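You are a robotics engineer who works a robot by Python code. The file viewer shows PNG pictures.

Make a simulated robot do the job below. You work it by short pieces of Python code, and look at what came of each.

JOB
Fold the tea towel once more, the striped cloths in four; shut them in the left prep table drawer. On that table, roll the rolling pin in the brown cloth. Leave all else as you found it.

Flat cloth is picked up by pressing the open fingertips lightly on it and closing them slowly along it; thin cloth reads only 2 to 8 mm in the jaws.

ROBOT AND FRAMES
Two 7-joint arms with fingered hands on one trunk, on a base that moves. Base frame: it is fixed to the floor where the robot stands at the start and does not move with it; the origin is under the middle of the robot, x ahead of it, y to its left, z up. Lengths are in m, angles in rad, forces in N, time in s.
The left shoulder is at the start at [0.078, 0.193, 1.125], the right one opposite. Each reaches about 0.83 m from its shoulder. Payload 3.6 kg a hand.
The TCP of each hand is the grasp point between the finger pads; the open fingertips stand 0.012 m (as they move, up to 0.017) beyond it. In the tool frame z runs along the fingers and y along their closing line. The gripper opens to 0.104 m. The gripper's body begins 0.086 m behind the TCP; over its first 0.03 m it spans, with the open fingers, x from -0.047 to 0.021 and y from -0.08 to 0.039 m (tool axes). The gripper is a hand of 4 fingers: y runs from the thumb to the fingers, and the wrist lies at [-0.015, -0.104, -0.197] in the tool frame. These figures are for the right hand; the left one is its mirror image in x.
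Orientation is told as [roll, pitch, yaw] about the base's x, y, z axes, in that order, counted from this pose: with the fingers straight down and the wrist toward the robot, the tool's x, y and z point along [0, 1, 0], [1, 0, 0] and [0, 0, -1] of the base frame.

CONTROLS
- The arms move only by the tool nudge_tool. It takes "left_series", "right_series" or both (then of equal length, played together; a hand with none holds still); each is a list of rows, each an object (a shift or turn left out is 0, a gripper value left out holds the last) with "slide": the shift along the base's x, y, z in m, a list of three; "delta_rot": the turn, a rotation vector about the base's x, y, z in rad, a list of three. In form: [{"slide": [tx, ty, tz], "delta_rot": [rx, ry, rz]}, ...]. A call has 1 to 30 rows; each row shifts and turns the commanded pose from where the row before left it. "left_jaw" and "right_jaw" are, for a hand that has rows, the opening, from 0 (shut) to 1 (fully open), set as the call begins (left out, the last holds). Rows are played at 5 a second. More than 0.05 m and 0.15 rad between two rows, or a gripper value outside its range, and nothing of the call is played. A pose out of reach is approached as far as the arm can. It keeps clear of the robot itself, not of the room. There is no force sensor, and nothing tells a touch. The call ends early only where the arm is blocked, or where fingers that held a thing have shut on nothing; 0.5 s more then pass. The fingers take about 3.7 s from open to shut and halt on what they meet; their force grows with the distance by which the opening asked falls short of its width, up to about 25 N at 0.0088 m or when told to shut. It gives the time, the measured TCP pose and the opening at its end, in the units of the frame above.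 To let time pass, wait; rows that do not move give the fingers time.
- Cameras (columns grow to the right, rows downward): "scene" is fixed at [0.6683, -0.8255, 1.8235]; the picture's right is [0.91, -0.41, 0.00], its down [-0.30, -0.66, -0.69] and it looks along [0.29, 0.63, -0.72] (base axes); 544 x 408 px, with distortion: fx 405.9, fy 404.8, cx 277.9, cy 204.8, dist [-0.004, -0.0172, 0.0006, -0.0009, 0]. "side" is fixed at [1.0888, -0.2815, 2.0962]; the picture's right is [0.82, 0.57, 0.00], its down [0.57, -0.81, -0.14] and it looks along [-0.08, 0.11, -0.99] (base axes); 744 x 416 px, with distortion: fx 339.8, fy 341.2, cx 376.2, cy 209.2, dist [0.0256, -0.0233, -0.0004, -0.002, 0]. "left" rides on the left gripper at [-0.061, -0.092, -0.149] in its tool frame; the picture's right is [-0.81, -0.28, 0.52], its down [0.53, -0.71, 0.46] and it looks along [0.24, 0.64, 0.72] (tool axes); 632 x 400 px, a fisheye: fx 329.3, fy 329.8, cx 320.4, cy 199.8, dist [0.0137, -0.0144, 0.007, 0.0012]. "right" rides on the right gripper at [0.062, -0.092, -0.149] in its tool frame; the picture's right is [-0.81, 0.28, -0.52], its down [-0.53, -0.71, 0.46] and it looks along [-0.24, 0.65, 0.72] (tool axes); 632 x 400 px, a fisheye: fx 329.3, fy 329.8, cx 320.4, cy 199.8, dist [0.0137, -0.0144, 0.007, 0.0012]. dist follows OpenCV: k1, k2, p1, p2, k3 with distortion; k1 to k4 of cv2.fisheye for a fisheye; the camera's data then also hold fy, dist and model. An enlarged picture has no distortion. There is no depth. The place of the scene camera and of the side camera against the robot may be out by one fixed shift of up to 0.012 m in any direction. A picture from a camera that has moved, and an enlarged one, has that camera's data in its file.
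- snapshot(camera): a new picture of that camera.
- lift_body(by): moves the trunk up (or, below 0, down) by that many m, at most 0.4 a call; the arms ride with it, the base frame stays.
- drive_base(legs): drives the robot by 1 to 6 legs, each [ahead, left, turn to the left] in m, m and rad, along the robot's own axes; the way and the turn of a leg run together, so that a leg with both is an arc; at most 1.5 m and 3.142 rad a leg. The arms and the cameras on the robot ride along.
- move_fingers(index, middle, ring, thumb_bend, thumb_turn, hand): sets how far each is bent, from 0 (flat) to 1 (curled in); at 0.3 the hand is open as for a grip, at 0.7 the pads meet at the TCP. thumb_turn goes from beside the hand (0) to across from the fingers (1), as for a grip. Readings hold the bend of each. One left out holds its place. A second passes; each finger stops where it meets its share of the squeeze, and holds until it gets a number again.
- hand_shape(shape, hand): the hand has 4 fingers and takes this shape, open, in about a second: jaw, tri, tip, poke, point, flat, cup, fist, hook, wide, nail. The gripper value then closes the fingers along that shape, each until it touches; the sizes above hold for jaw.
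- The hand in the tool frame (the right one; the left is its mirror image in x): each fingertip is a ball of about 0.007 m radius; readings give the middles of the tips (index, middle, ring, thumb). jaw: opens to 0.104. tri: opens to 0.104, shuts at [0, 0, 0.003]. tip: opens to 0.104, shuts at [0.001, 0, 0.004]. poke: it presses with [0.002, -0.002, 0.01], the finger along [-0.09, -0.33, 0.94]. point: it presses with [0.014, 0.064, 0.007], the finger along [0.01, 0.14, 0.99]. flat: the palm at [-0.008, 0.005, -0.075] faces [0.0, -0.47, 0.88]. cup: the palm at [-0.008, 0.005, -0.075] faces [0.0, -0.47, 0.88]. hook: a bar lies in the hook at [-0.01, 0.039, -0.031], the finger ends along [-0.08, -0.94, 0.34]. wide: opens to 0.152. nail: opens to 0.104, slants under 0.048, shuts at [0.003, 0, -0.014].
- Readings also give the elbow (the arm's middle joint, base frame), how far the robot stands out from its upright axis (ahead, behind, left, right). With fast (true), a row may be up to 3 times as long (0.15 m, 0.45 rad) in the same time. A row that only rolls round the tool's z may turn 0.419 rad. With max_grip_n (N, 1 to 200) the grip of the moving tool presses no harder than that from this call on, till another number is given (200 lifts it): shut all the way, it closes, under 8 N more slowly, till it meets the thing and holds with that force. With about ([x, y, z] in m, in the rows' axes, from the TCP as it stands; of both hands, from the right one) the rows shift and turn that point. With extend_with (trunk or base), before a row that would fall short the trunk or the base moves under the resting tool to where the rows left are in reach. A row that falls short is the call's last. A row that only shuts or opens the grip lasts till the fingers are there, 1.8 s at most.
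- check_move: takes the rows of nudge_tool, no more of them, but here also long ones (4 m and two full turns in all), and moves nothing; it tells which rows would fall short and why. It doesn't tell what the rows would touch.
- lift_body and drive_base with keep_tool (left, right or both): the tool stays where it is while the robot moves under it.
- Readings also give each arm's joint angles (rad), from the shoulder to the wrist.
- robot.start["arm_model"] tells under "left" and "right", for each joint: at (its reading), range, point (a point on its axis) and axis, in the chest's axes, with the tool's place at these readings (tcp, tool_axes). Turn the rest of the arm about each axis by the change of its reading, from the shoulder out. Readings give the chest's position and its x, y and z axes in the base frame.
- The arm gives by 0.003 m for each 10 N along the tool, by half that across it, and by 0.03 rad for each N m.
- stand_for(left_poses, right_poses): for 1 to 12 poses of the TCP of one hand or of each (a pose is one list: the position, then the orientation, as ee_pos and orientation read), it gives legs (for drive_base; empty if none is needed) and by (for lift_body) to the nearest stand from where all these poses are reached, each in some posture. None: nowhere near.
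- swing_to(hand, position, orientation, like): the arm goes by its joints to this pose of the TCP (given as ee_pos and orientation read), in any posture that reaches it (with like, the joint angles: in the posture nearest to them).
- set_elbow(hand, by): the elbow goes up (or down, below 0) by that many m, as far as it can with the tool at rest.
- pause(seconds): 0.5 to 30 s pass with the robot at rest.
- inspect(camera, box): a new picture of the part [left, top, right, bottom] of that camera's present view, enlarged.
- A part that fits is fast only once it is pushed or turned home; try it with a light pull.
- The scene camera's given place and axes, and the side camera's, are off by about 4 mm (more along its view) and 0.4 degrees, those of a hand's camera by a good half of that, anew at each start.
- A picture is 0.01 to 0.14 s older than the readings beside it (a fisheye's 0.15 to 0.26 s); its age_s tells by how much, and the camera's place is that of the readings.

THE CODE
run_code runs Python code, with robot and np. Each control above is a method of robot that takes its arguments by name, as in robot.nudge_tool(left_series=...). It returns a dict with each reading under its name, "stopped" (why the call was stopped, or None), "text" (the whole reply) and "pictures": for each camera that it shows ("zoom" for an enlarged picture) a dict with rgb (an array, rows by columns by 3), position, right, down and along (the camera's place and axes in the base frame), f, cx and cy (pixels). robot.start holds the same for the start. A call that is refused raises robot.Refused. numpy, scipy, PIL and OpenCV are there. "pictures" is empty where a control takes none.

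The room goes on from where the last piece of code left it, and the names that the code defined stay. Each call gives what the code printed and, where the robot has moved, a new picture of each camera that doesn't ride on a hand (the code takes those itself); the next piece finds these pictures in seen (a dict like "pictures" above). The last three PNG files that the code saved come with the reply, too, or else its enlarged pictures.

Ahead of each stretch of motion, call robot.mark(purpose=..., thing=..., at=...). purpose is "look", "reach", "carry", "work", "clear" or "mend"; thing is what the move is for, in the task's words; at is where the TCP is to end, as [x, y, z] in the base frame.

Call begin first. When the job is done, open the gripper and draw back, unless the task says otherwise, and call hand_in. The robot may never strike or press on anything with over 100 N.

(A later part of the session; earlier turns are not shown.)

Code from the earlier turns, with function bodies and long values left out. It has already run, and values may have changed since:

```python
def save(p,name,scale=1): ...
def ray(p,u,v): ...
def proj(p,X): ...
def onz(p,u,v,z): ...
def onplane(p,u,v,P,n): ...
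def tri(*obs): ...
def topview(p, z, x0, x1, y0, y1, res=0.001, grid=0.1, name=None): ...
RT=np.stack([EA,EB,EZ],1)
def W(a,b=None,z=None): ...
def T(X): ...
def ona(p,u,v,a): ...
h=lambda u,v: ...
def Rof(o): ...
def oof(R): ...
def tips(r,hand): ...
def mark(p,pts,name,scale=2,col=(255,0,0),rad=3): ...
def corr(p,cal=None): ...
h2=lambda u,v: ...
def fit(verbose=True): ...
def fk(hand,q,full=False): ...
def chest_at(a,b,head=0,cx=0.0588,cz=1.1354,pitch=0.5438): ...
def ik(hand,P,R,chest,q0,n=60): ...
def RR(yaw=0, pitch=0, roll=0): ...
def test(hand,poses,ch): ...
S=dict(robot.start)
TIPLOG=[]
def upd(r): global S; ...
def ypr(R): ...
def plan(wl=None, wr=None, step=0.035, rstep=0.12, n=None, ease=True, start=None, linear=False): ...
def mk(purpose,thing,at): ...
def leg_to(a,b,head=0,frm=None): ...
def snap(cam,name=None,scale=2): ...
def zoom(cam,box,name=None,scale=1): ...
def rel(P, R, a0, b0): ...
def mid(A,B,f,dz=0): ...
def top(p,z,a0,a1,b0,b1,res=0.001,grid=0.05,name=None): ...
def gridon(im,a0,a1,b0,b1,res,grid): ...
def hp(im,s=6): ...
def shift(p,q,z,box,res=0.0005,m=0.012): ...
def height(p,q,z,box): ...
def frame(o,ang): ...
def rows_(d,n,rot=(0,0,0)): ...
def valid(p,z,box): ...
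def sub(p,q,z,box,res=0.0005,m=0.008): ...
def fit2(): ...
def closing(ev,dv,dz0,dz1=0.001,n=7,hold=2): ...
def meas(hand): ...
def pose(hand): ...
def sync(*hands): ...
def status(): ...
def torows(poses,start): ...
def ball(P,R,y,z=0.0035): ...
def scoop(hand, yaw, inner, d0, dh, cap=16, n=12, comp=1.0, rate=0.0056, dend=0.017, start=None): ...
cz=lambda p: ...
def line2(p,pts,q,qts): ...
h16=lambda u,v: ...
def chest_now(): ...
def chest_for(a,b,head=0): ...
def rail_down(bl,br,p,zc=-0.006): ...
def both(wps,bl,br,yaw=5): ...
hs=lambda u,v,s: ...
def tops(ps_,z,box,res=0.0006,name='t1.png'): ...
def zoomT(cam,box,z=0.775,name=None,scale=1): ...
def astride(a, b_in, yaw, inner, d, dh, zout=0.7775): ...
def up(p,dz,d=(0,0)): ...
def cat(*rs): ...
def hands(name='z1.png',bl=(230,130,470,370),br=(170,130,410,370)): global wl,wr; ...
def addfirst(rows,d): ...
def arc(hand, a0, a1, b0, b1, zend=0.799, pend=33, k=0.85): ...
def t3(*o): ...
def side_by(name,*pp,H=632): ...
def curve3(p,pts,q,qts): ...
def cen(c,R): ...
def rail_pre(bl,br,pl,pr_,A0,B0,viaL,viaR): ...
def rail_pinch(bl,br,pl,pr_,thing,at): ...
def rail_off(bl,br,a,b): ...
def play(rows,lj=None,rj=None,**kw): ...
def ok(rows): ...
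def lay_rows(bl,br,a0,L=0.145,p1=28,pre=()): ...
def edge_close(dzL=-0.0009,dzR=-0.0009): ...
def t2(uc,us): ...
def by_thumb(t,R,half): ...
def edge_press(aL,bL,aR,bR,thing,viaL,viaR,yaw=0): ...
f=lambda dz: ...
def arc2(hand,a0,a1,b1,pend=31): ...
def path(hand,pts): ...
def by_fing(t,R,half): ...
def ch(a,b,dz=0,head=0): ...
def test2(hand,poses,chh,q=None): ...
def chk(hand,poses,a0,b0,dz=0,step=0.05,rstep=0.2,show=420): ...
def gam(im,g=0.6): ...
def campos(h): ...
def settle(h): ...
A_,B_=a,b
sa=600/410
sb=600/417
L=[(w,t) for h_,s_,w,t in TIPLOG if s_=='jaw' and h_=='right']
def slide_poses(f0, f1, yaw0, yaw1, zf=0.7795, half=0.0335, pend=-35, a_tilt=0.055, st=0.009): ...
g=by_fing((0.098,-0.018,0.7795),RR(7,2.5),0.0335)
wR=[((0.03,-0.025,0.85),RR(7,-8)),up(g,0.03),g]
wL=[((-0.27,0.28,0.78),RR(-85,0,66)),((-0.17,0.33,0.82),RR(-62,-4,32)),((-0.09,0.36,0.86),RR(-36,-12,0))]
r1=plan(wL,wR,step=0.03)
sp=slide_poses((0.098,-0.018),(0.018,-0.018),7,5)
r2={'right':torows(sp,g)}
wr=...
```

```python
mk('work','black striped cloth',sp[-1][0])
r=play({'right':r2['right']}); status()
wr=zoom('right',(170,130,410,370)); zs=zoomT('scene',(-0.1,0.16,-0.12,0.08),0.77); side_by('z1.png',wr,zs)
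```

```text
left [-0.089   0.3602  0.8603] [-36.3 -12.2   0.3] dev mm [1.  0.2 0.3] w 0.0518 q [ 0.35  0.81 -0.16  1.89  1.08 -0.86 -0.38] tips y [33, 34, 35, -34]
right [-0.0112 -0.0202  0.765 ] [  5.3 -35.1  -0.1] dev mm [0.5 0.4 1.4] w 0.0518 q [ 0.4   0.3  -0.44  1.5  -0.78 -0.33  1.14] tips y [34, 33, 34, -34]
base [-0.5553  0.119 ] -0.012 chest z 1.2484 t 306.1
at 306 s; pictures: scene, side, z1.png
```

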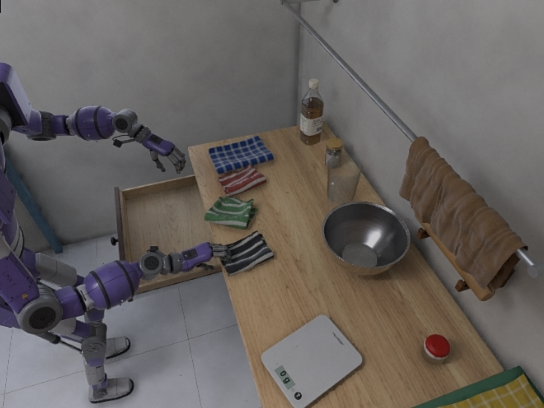

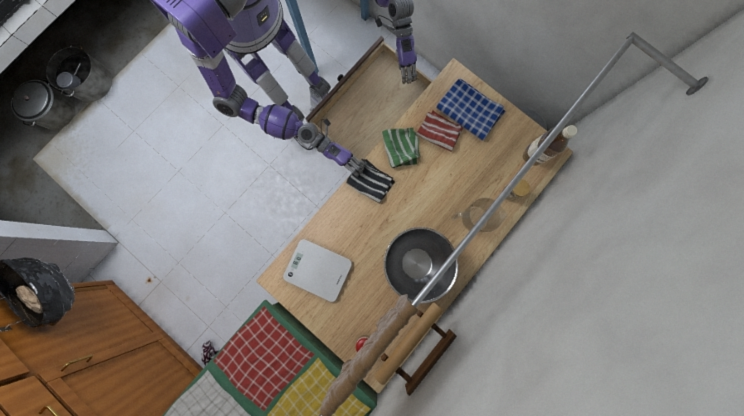

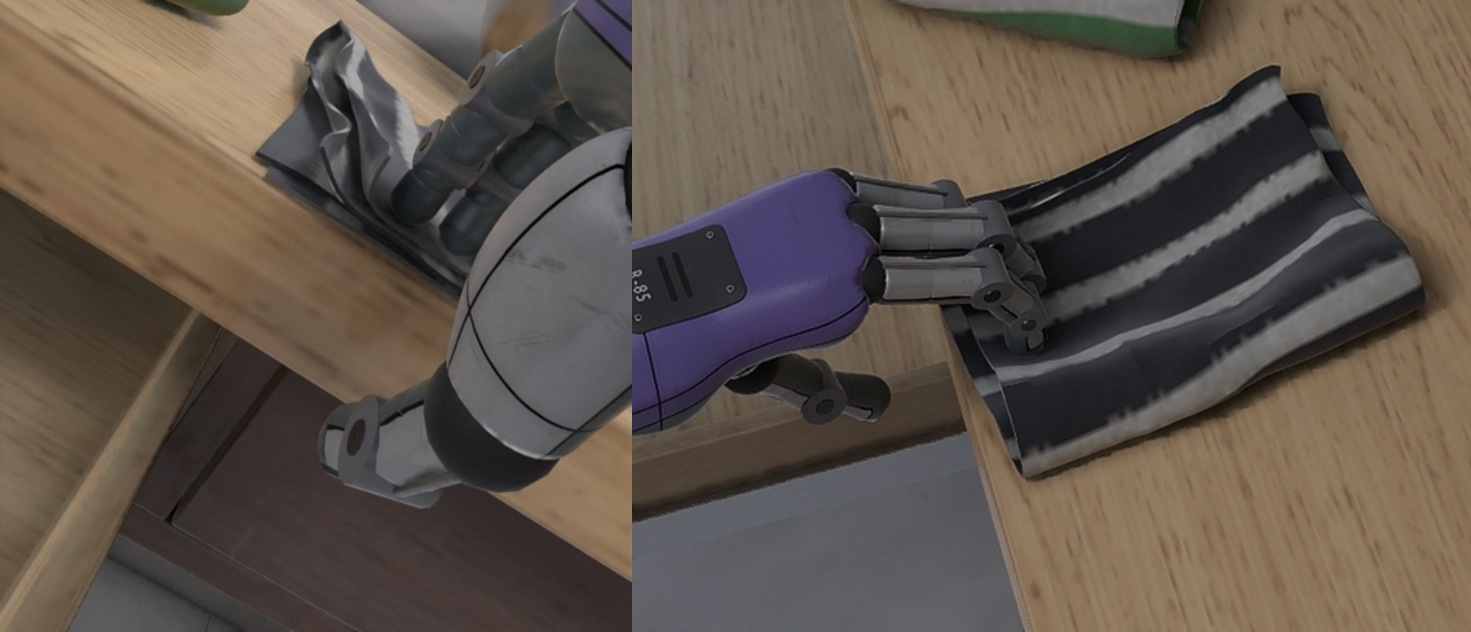

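```python
zs=zoomT('scene',(-0.05,0.08,-0.11,0.05),0.775); zd=zoomT('side',(-0.05,0.08,-0.11,0.05),0.775)
tops([zs,zd],0.774,(-0.05,0.1,-0.12,0.06),0.00025,'t1.png')
print(np.round(T(tips(S,'right')),4))
```

```text
[[ 0.0181 -0.0109  0.7808]
 [ 0.0189 -0.0281  0.7812]
 [ 0.0195 -0.0458  0.7833]
 [-0.037  -0.0224  0.7435]]
at 306 s; pictures: t1.png
```

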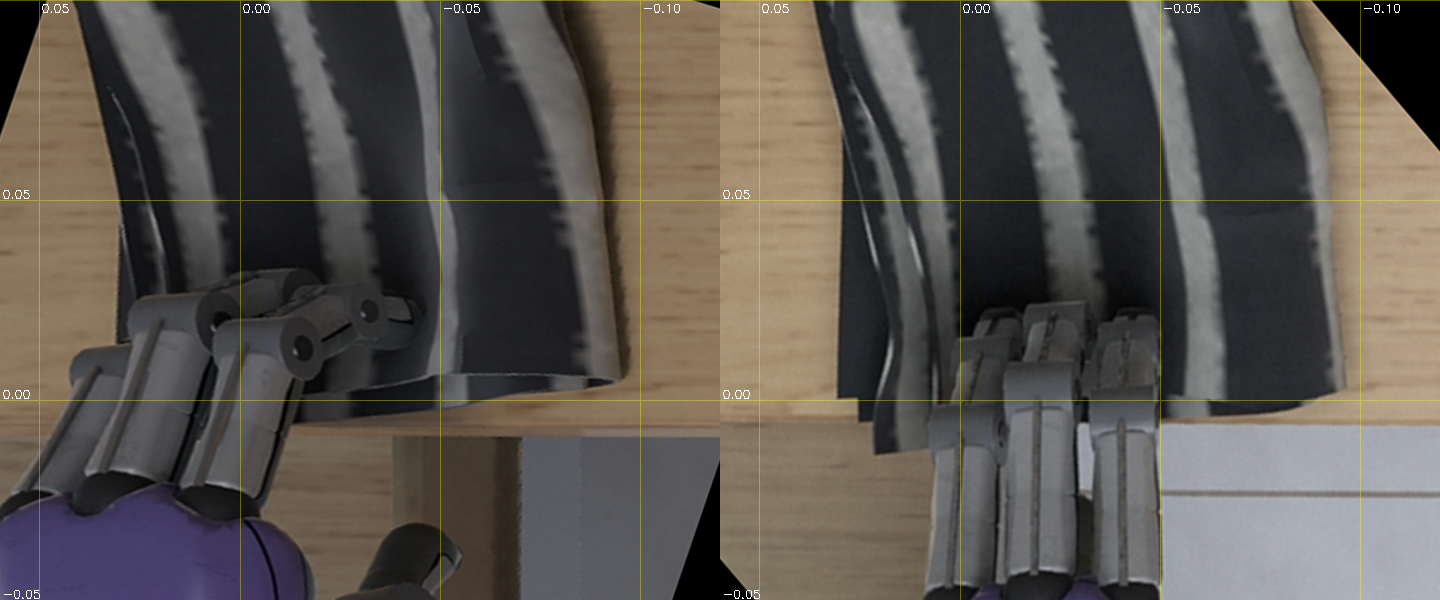

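```python
Rk=RR(5,-35)
ws=[by_fing((a_,-0.018,z_),Rk,0.0335) for a_,z_ in [(0.020,0.786),(0.029,0.788),(0.0345,0.785),(0.0345,0.7787),(0.0345,0.7787),(0.029,0.7787),(0.023,0.7787),(0.018,0.7787)]]
r=play({'right':torows(ws,pose('right'))}); status()
def close_rows(pitch=-35,da=0.0,half0=0.0335,half1=0.009,relief=0.0015):
    n=int(np.ceil((half0-half1)/0.0028)); dz=(half0-half1)*np.sin(np.radians(-pitch))
    return rows_((da,0,dz),n)+rows_((0,0,relief),1)+rows_((0,0,0),1)
r=play({'right':close_rows()},rj=0,max_grip_n=200); status()
wr=zoom('right',(170,130,410,370)); zs=zoomT('scene',(-0.1,0.16,-0.12,0.08),0.77); side_by('z1.png',wr,zs)
```

```text
left [-0.0891  0.3602  0.8601] [-36.3 -12.2   0.3] dev mm [0.9 0.2 0.1] w 0.0518 q [ 0.35  0.81 -0.16  1.89  1.08 -0.86 -0.38] tips y [33, 34, 35, -34]
right [-0.0111 -0.021   0.7644] [  5.2 -35.1  -0.1] dev mm [ 0.5 -0.4  1.6] w 0.0518 q [ 0.39  0.29 -0.43  1.5  -0.77 -0.32  1.12] tips y [33, 33, 34, -34]
base [-0.5553  0.119 ] -0.012 chest z 1.2484 t 308.2
left [-0.0892  0.3601  0.8602] [-36.3 -12.2   0.3] dev mm [0.8 0.1 0.2] w 0.0518 q [ 0.35  0.81 -0.16  1.89  1.08 -0.86 -0.38] tips y [33, 34, 35, -34]
right [-0.0105 -0.0206  0.7823] [  5.3 -35.3  -0.2] dev mm [ 1.1 -0.   4. ] w 0.0 q [ 0.4   0.34 -0.47  1.57 -0.7  -0.39  1.09] tips y [4, 7, 1, -11]
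base [-0.5553  0.119 ] -0.012 chest z 1.2484 t 310.8
at 311 s; pictures: scene, side, z1.png
```

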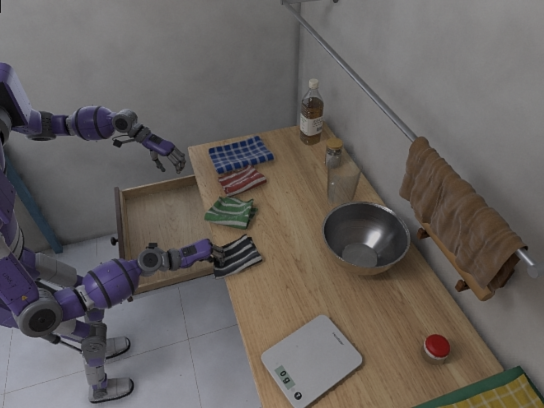

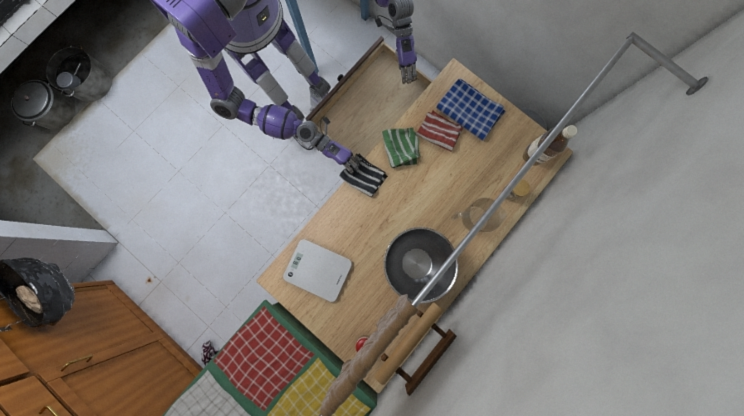

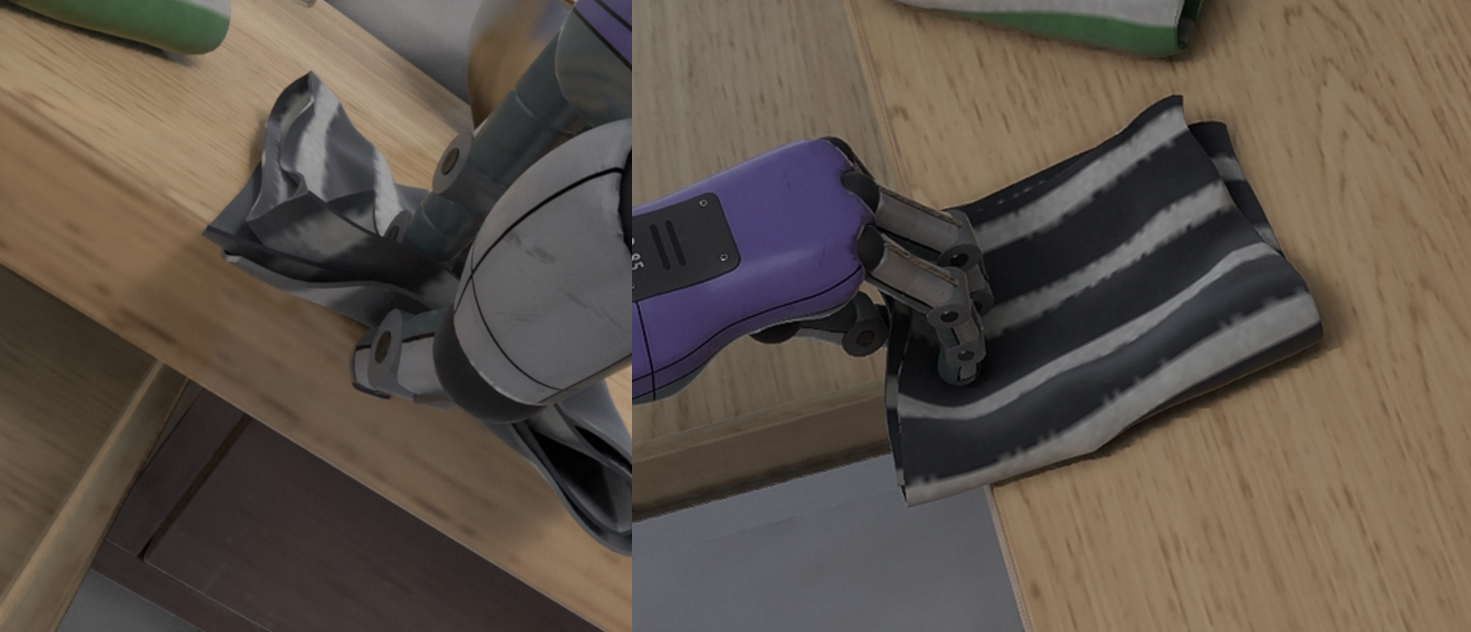

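```python
mk('carry','black striped cloth',(-0.155,0.095,0.668))
wR=[((-0.014,-0.02,0.805),RR(5,-33)),((-0.035,-0.016,0.855),RR(4,-25)),((-0.07,-0.005,0.88),RR(2,-18)),((-0.07,0.055,0.87),RR(0,-15)),((-0.05,0.098,0.845),RR(0,-14))]
rows=plan(None,wR,step=0.02)
if ok(rows):
    r=play(rows); status()
    wr=zoom('right',(120,130,390,400)); wl=snap('left'); zs=zoomT('scene',(-0.15,0.05,0.0,0.2),0.77); side_by('z1.png',wr,zs); save(wl,'z2.png',2)
```

```text
left [-0.0889  0.3602  0.8602] [-36.3 -12.1   0.3] dev mm [1.1 0.2 0.2] w 0.0518 q [ 0.35  0.81 -0.16  1.89  1.08 -0.85 -0.38] tips y [33, 34, 35, -34]
right [-0.0489  0.0981  0.8472] [ -0.1 -14.6   0.2] dev mm [1.1 0.1 2.2] w 0.0 q [ 0.66  0.23 -0.79  1.83 -0.28 -1.25  0.87] tips y [4, 6, 3, -12]
base [-0.5553  0.119 ] -0.012 chest z 1.2489 t 314.3
at 315 s; pictures: scene, side, z1.png, z2.png
```

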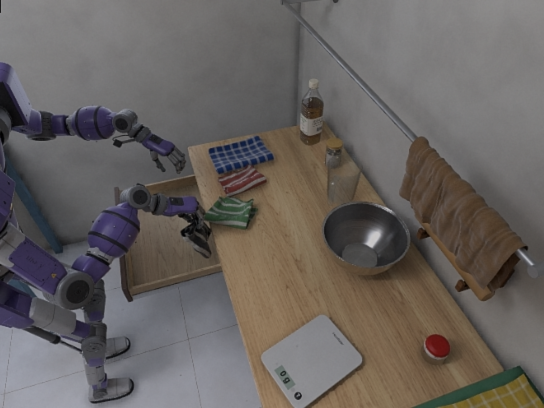

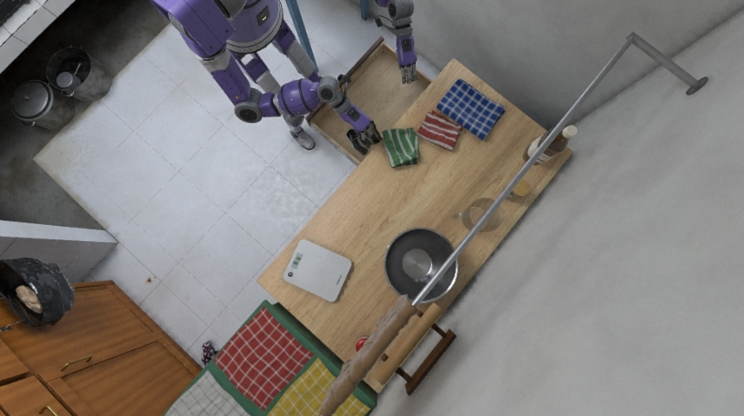

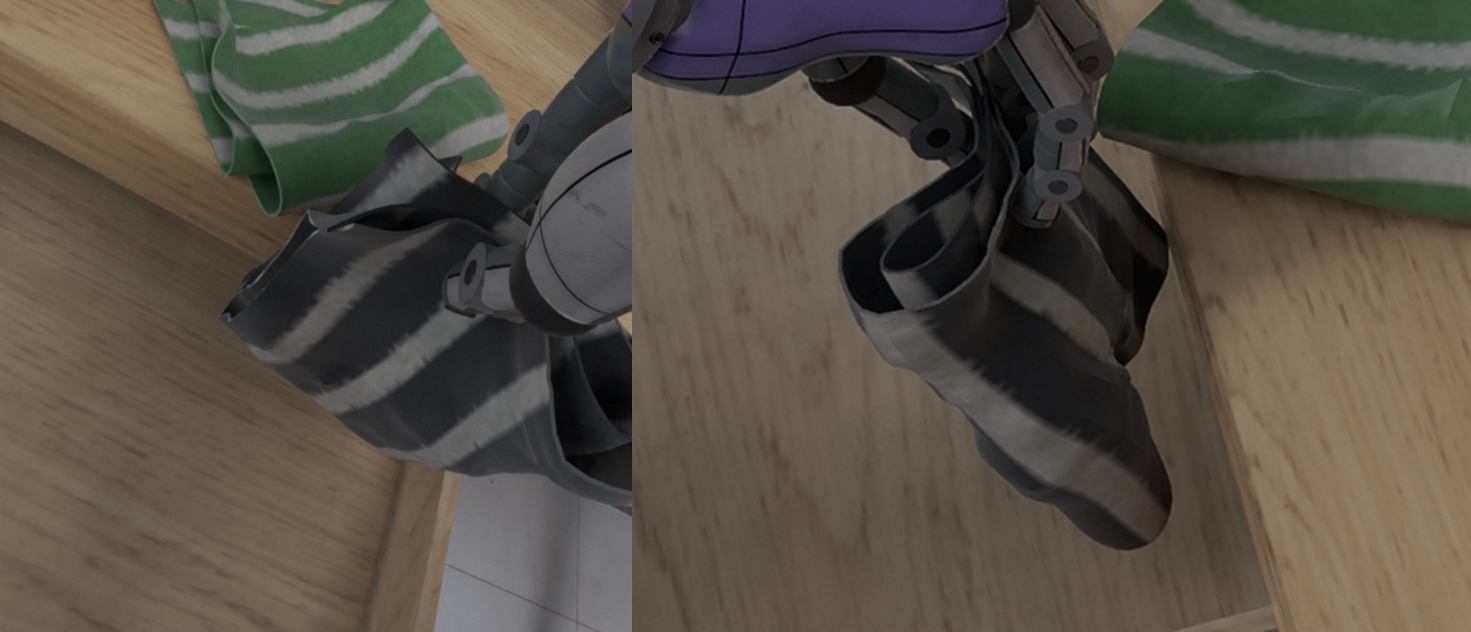

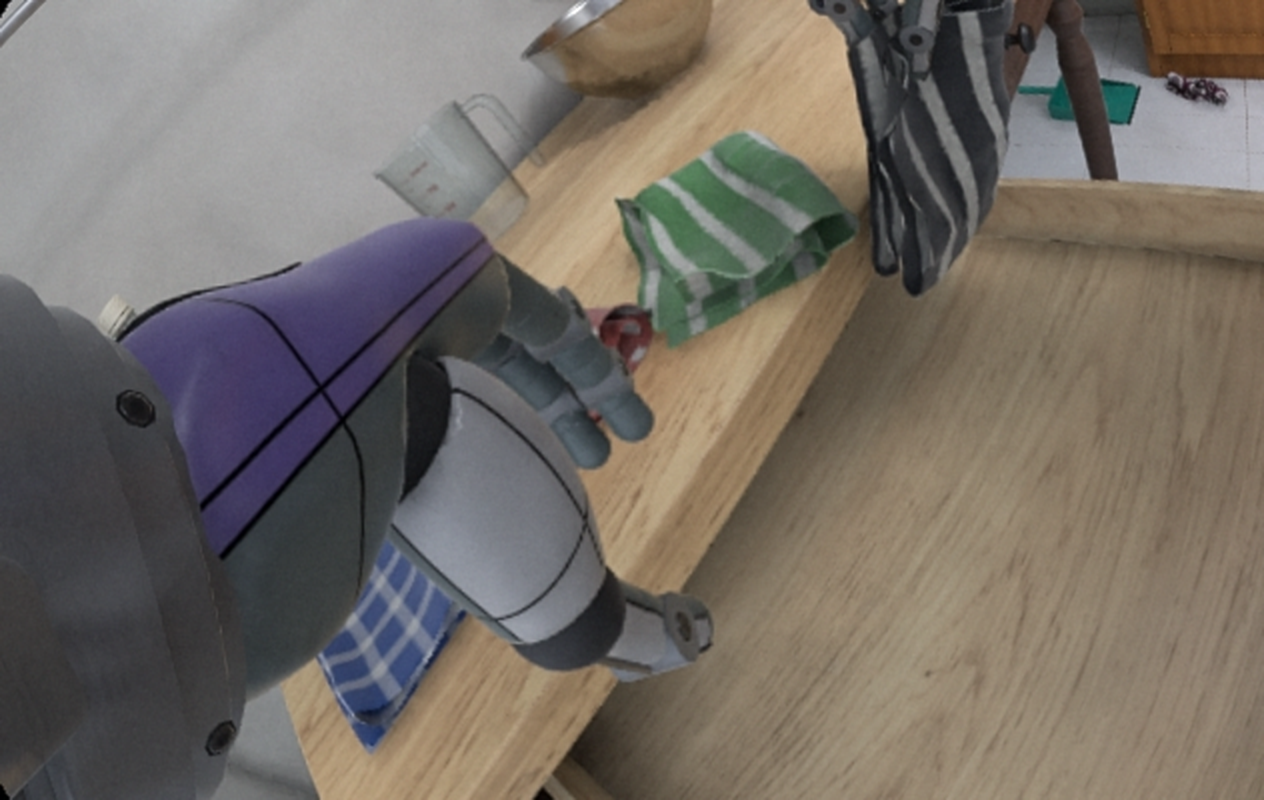

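```python
wR=[((a_,0.098,z_),RR(-3,p)) for a_,z_,p in [(-0.052,0.805,-20),(-0.068,0.775,-25),(-0.098,0.74,-27),(-0.128,0.708,-26),(-0.152,0.682,-24),(-0.16,0.674,-22)]]
rows=plan(None,wR,step=0.017)
if ok(rows):
    r=play(rows); status()
    wr=zoom('right',(120,130,390,400)); wl=snap('left'); zs=zoomT('scene',(-0.22,0.02,0.0,0.2),0.66); zd=zoomT('side',(-0.22,0.02,0.0,0.2),0.66); side_by('z1.png',wr,zs); save(wl,'z2.png',2)
    tops([wl,zs,zd],0.657,(-0.22,0.04,0.0,0.22),0.0005,'t1.png')
```

```text
left [-0.089   0.3602  0.8602] [-36.3 -12.2   0.3] dev mm [1.  0.2 0.2] w 0.0518 q [ 0.35  0.81 -0.16  1.9   1.08 -0.86 -0.38] tips y [33, 34, 35, -34]
right [-0.1601  0.0984  0.6755] [ -2.9 -22.4   0.1] dev mm [-0.1  0.4  1.5] w 0.0 q [ 0.32  0.21 -0.92  1.46 -1.02 -0.89  1.53] tips y [4, 6, 3, -10]
base [-0.5553  0.119 ] -0.012 chest z 1.2483 t 318.6
at 319 s; pictures: scene, side, z1.png, z2.png, t1.png
```

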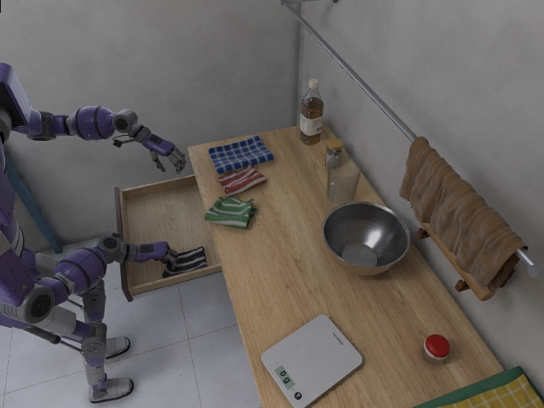

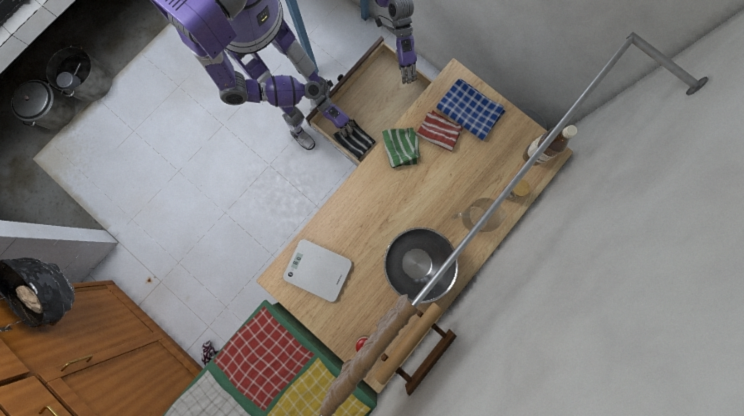

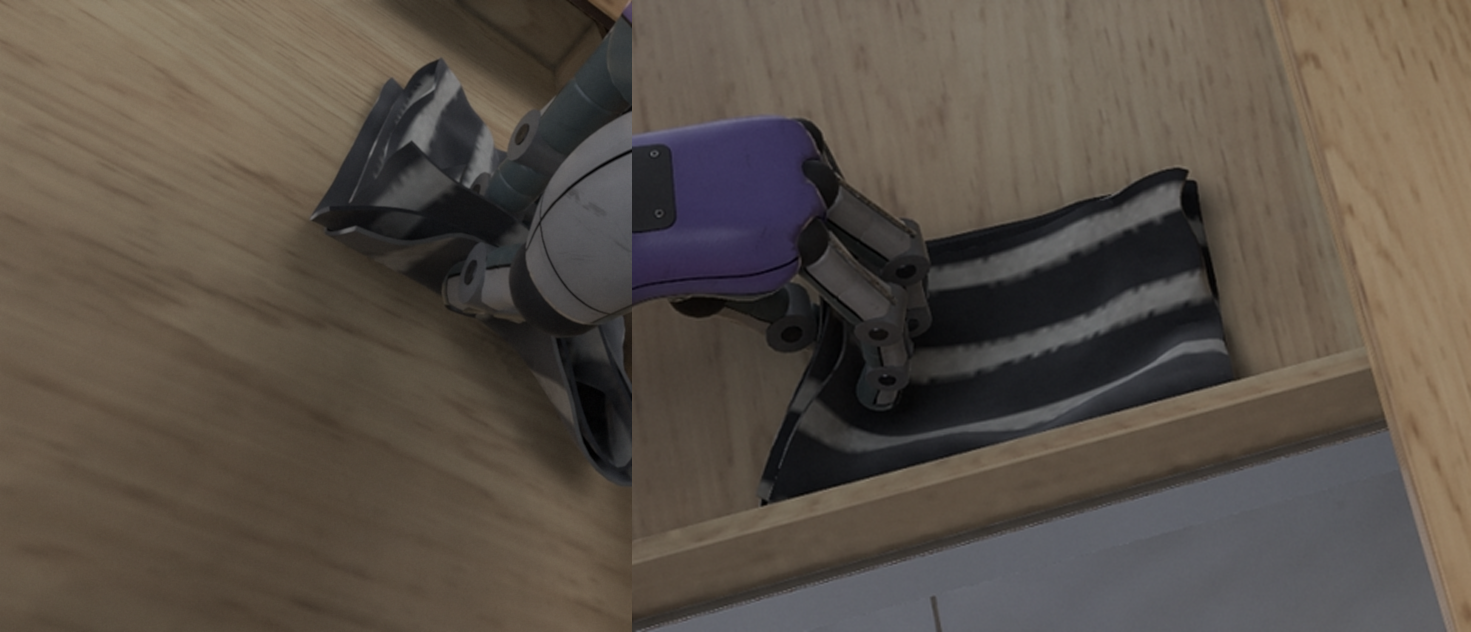

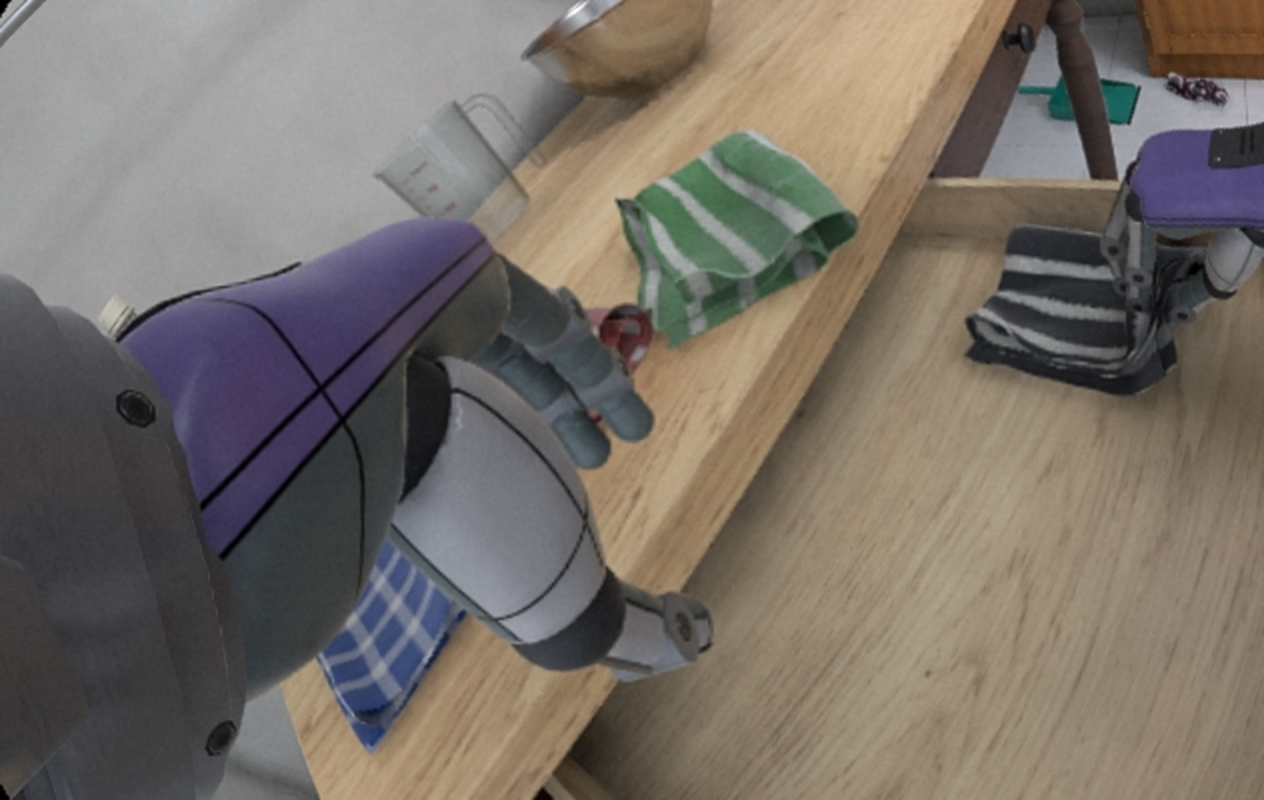

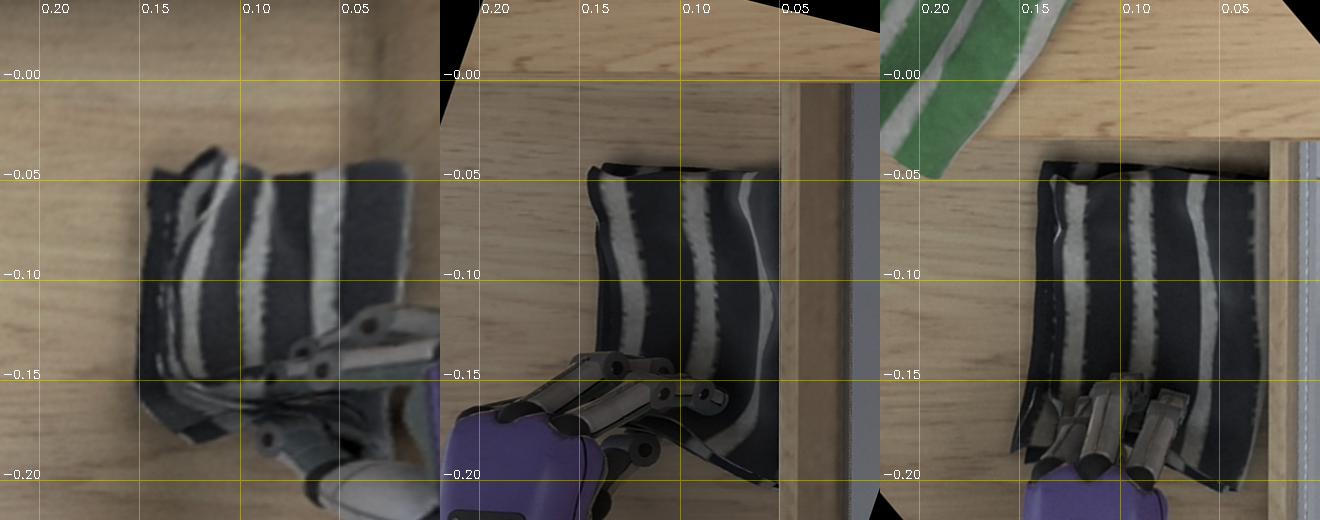

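```python
def release_poses(hand,yaw,zflat=0.6615,jaw=0.35,stroke=0.024):
    P,R=pose(hand); F=P+RT.T@R@np.array([0,0.006,0.004]); p0=ypr(R)[1]; out=[]
    e=np.array([np.cos(np.radians(yaw)),np.sin(np.radians(yaw)),0]); h1=0.0075+0.052*jaw; n=6
    for k in range(1,n+1):
        out.append(by_fing(F-e*0.0006*k+np.array([0,0,-0.0003*k]),RR(yaw,p0*(1-k/n)),min(h1,0.006+0.0028*(k+0.5))))
    z0=F[2]-0.002
    for s,f in [(0.3,0.3),(0.55,0.62),(0.8,0.88),(1,1),(1,1)]:
        Q=F-e*(0.0036+(stroke-0.0036)*s); Q[2]=z0+(zflat-z0)*f; out.append(by_fing(Q,RR(yaw,0),h1))
    return out
rp=release_poses('right',-3)
r1={'right':torows(rp,pose('right'))}; r1['left']=rows_((0,0,0),len(rp))
g=by_fing((0.056,0.1755,0.7795),RR(-41,2.5),0.0335)
r2=plan([((-0.06,0.32,0.86),RR(-38,-9)),((-0.01,0.24,0.855),RR(-40,-3)),up(g,0.055)],[up(rp[-1],0.04),((-0.17,0.05,0.77),RR(5,-3)),((-0.12,-0.12,0.83),RR(15,-10))],start={'left':pose('left'),'right':rp[-1]},step=0.03)
rows=cat(r1,r2)
if ok(rows):
    mk('clear','black striped cloth',(-0.12,-0.12,0.83))
    r=play(rows,rj=0.35); status()
    wl=zoom('left',(230,130,500,400)); zs=zoomT('scene',(-0.22,0.02,0.0,0.2),0.66); zd=zoomT('side',(-0.22,0.02,0.0,0.2),0.66); save(wl,'z1.png'); side_by('z2.png',zs,zd,H=600)
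    tops([wl],0.778,(-0.05,0.15,0.08,0.3),0.0003,'t1.png')
```

```text
left [0.0319 0.1976 0.8403] [-41.    2.5  -0.2] dev mm [1.1 0.3 0.3] w 0.0518 q [ 1.03  0.3  -0.6   1.29  0.74 -1.15 -0.27] tips y [33, 34, 35, -34]
right [-0.119  -0.1201  0.8323] [ 15.  -10.2  -0.1] dev mm [ 1.  -0.1  2.3] w 0.0372 q [ 0.39  1.04 -0.57  2.05  0.35 -0.7   0.71] tips y [25, 26, 26, -27]
base [-0.5553  0.119 ] -0.012 chest z 1.2488 t 324.1
at 324 s; pictures: scene, side, z1.png, z2.png, t1.png
```

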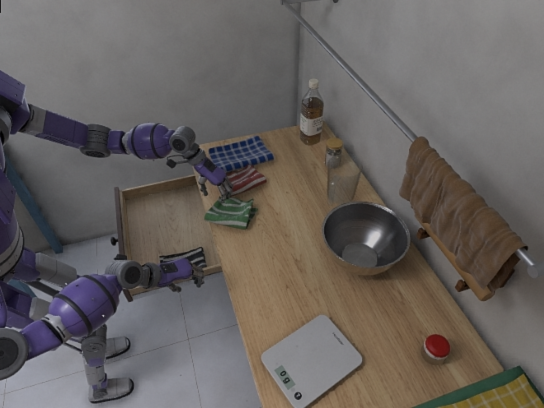

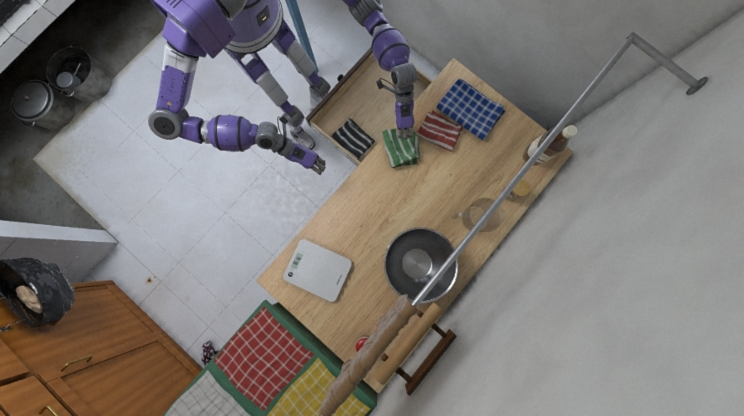

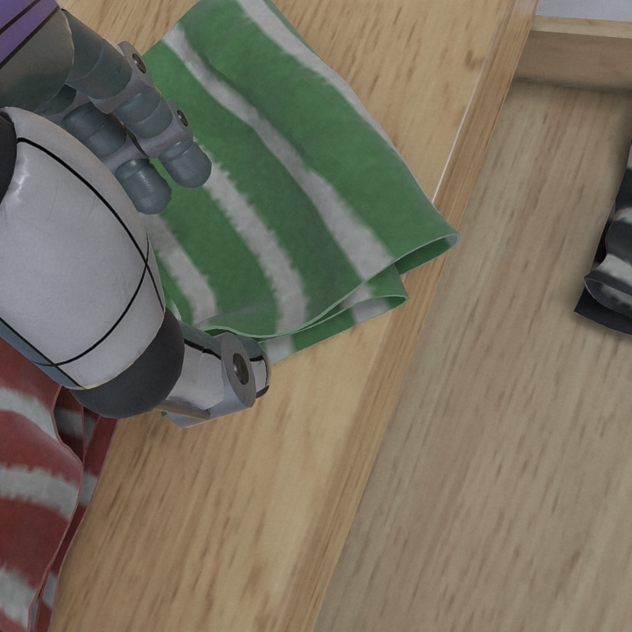

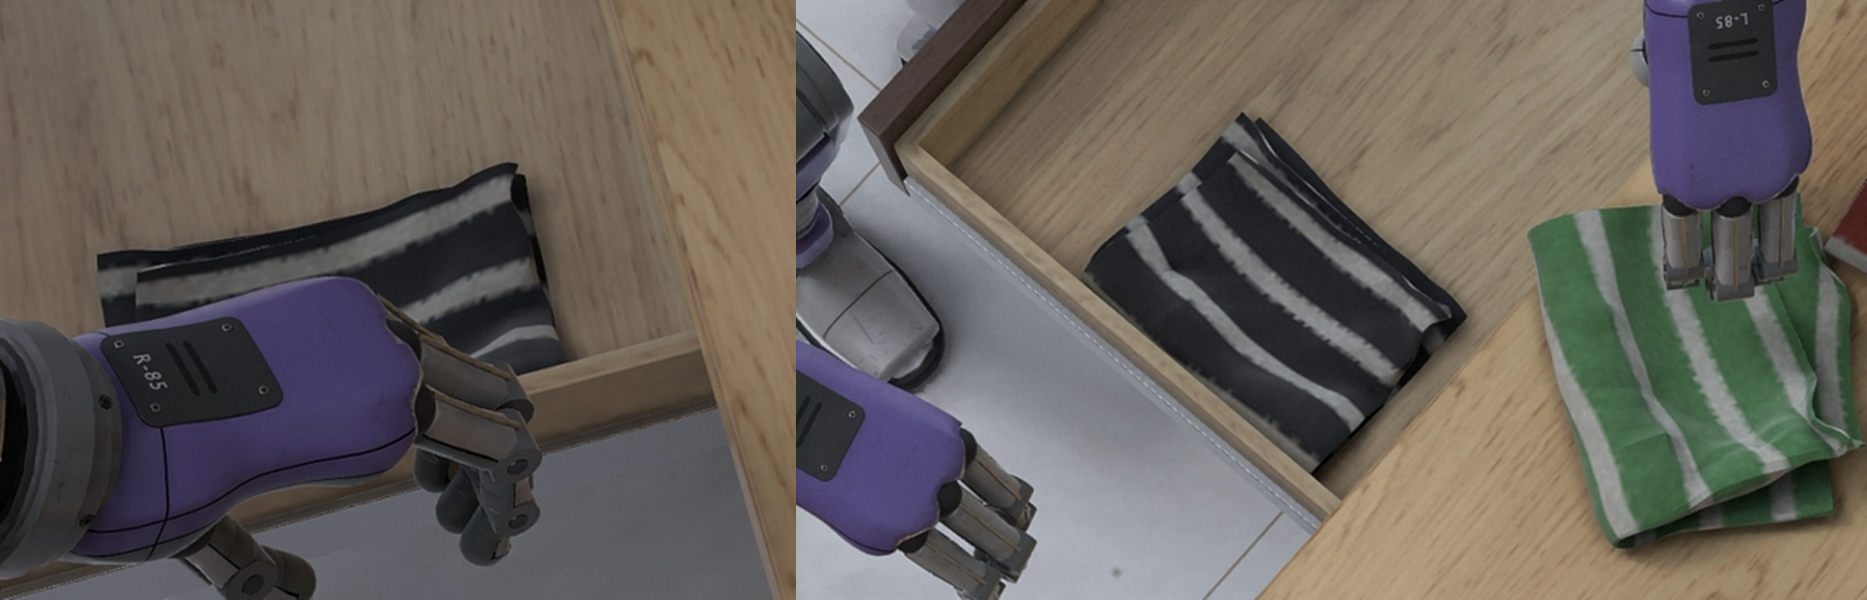

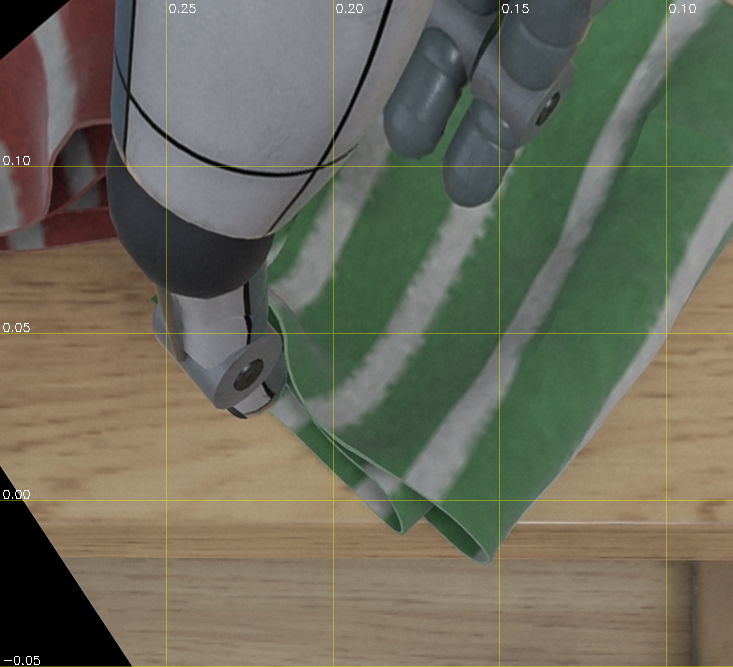

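```python
g=by_fing((0.057,0.177,0.779),RR(-41,2.5),0.0335)
r1=plan([g],None,n=5)
sp=slide_poses((0.057,0.177),(0.016,0.185),-41,-30,zf=0.779,a_tilt=0.037,st=0.007)
rows={'left':r1['left']+rows_((0,0,0),1)+torows(sp,g)}
if ok(rows):
    mk('reach','green striped cloth',sp[-1][0])
    r=play(rows); status()
    wl=zoom('left',(230,130,470,370)); zs=zoomT('scene',(-0.08,0.16,0.08,0.28),0.775); zd=zoomT('side',(-0.08,0.16,0.08,0.28),0.775); side_by('z1.png',wl,zs)
    tops([zs,zd],0.776,(-0.08,0.16,0.07,0.29),0.0003,'t1.png'); print(np.round(T(tips(S,'left')),4))
```

```text
left [-0.0091  0.1999  0.764 ] [-30.1 -34.9   0.3] dev mm [0.7 0.  0.9] w 0.0521 q [ 0.57  0.44 -0.65  1.38  0.85 -0.06 -0.37] tips y [33, 34, 35, -34]
right [-0.1194 -0.1201  0.8322] [ 15.  -10.2  -0.1] dev mm [ 0.6 -0.1  2.2] w 0.0372 q [ 0.39  1.04 -0.57  2.05  0.35 -0.7   0.71] tips y [25, 26, 26, -27]
base [-0.5553  0.119 ] -0.012 chest z 1.2489 t 328.0
[[ 0.0137  0.1801  0.7793]
 [ 0.0224  0.1941  0.78  ]
 [ 0.0288  0.209   0.7842]
 [-0.0328  0.2129  0.7435]]
at 328 s; pictures: scene, side, z1.png, t1.png
```

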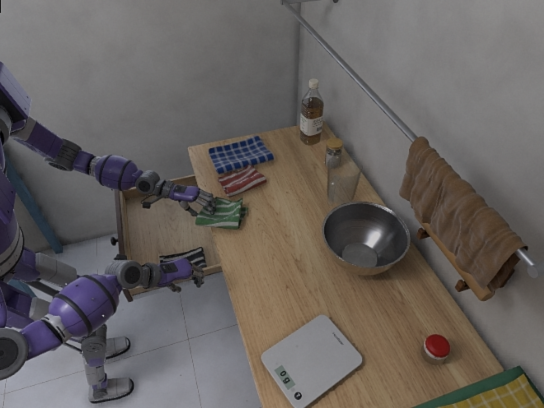

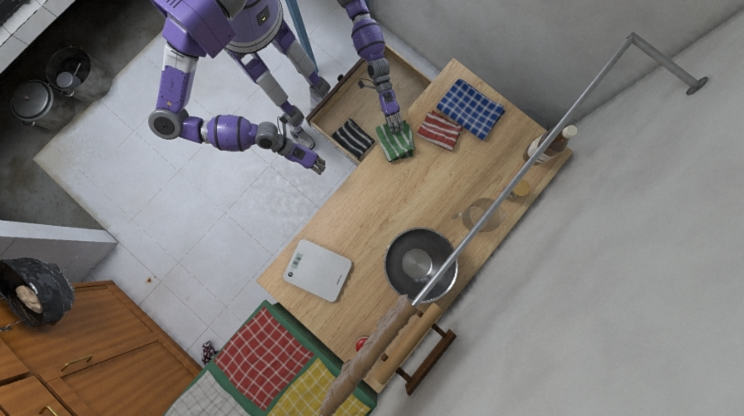

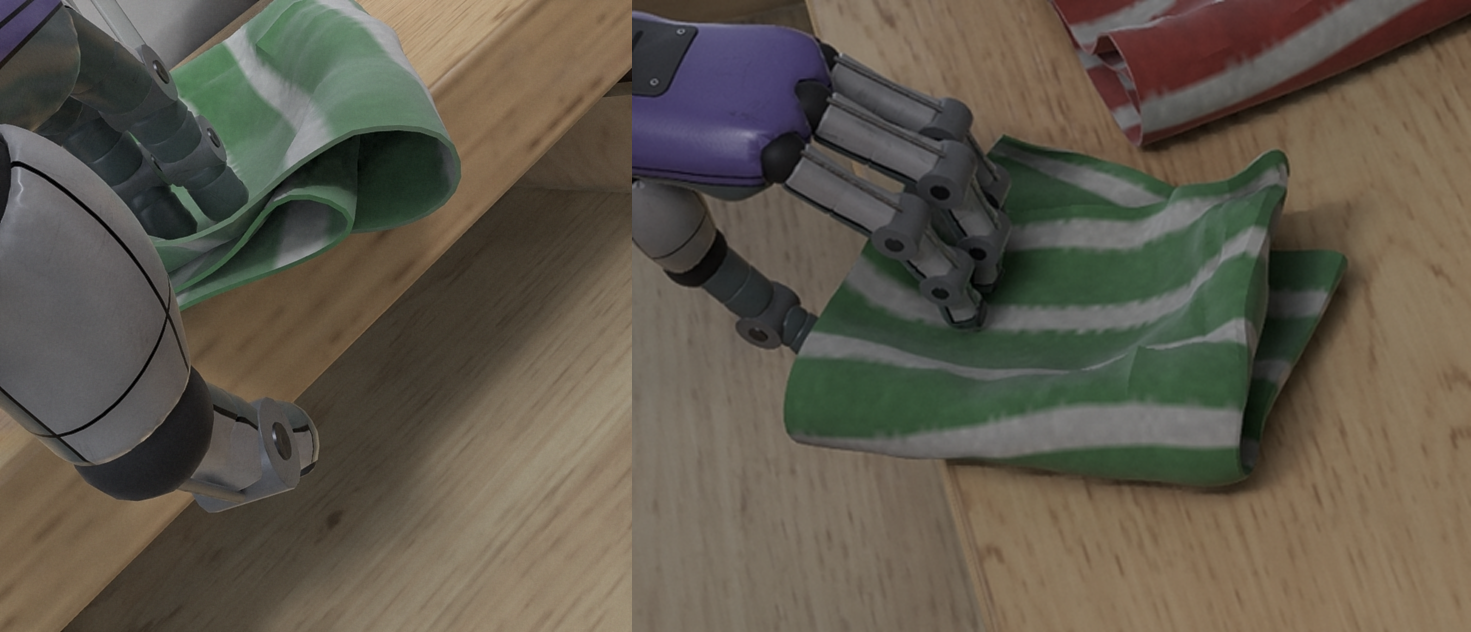

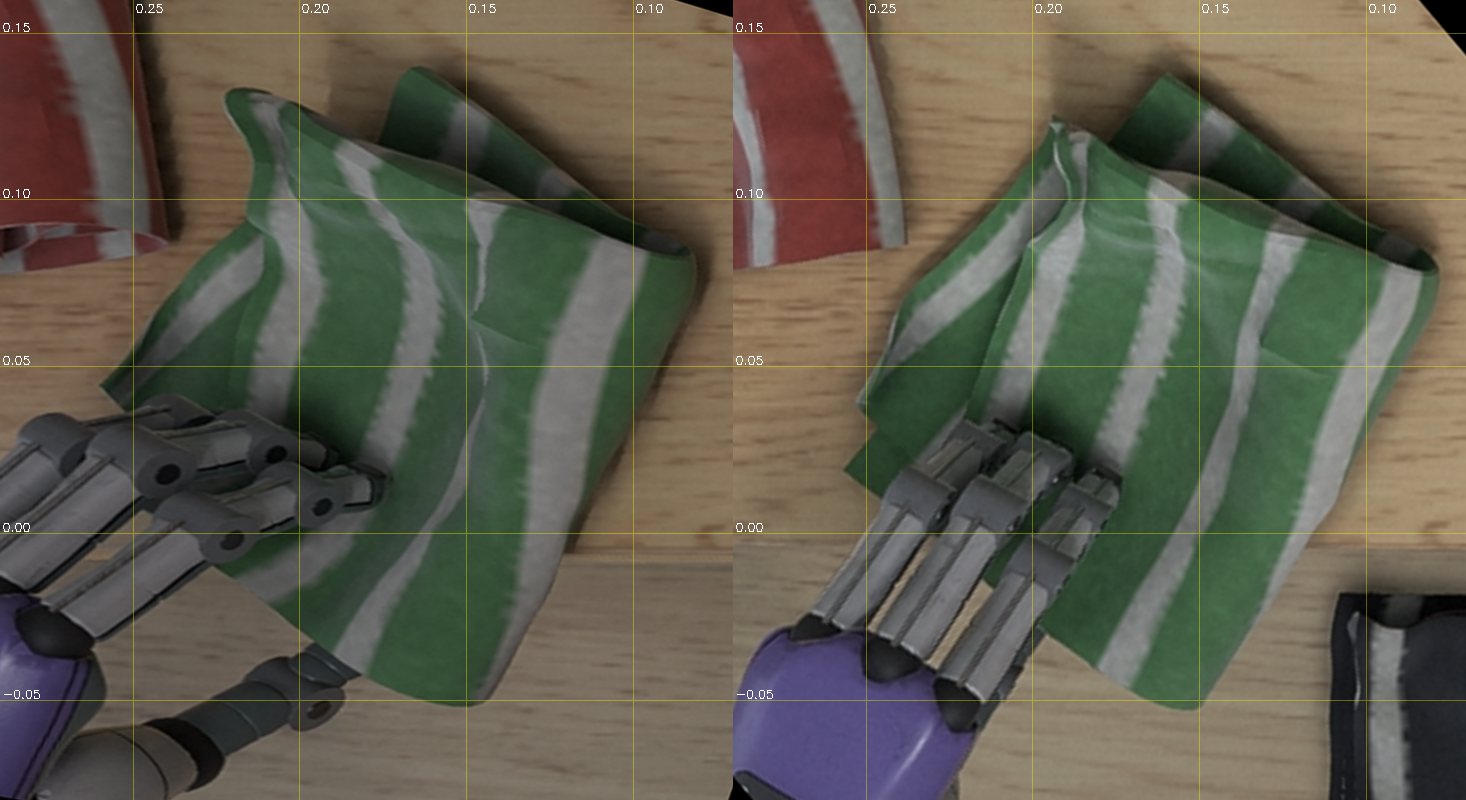

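```python
rl=rows_((0,0,-0.0006),1)+close_rows()
r=play({'left':rl},lj=0,max_grip_n=200); status()
wl=zoom('left',(230,130,470,370)); zs=zoomT('scene',(-0.08,0.16,0.08,0.28),0.775); side_by('z1.png',wl,zs)
```

```text
left [-0.0094  0.2002  0.7785] [-30.1 -34.7   0.2] dev mm [0.3 0.4 0.5] w 0.0167 q [ 0.54  0.43 -0.58  1.45  0.81 -0.14 -0.37] tips y [19, 24, 18, -2]
right [-0.1195 -0.12    0.8324] [ 15.  -10.2  -0.1] dev mm [ 0.5 -0.   2.4] w 0.0372 q [ 0.39  1.04 -0.57  2.05  0.35 -0.7   0.71] tips y [25, 26, 26, -27]
base [-0.5553  0.119 ] -0.012 chest z 1.2488 t 333.7
at 334 s; pictures: scene, side, z1.png
```

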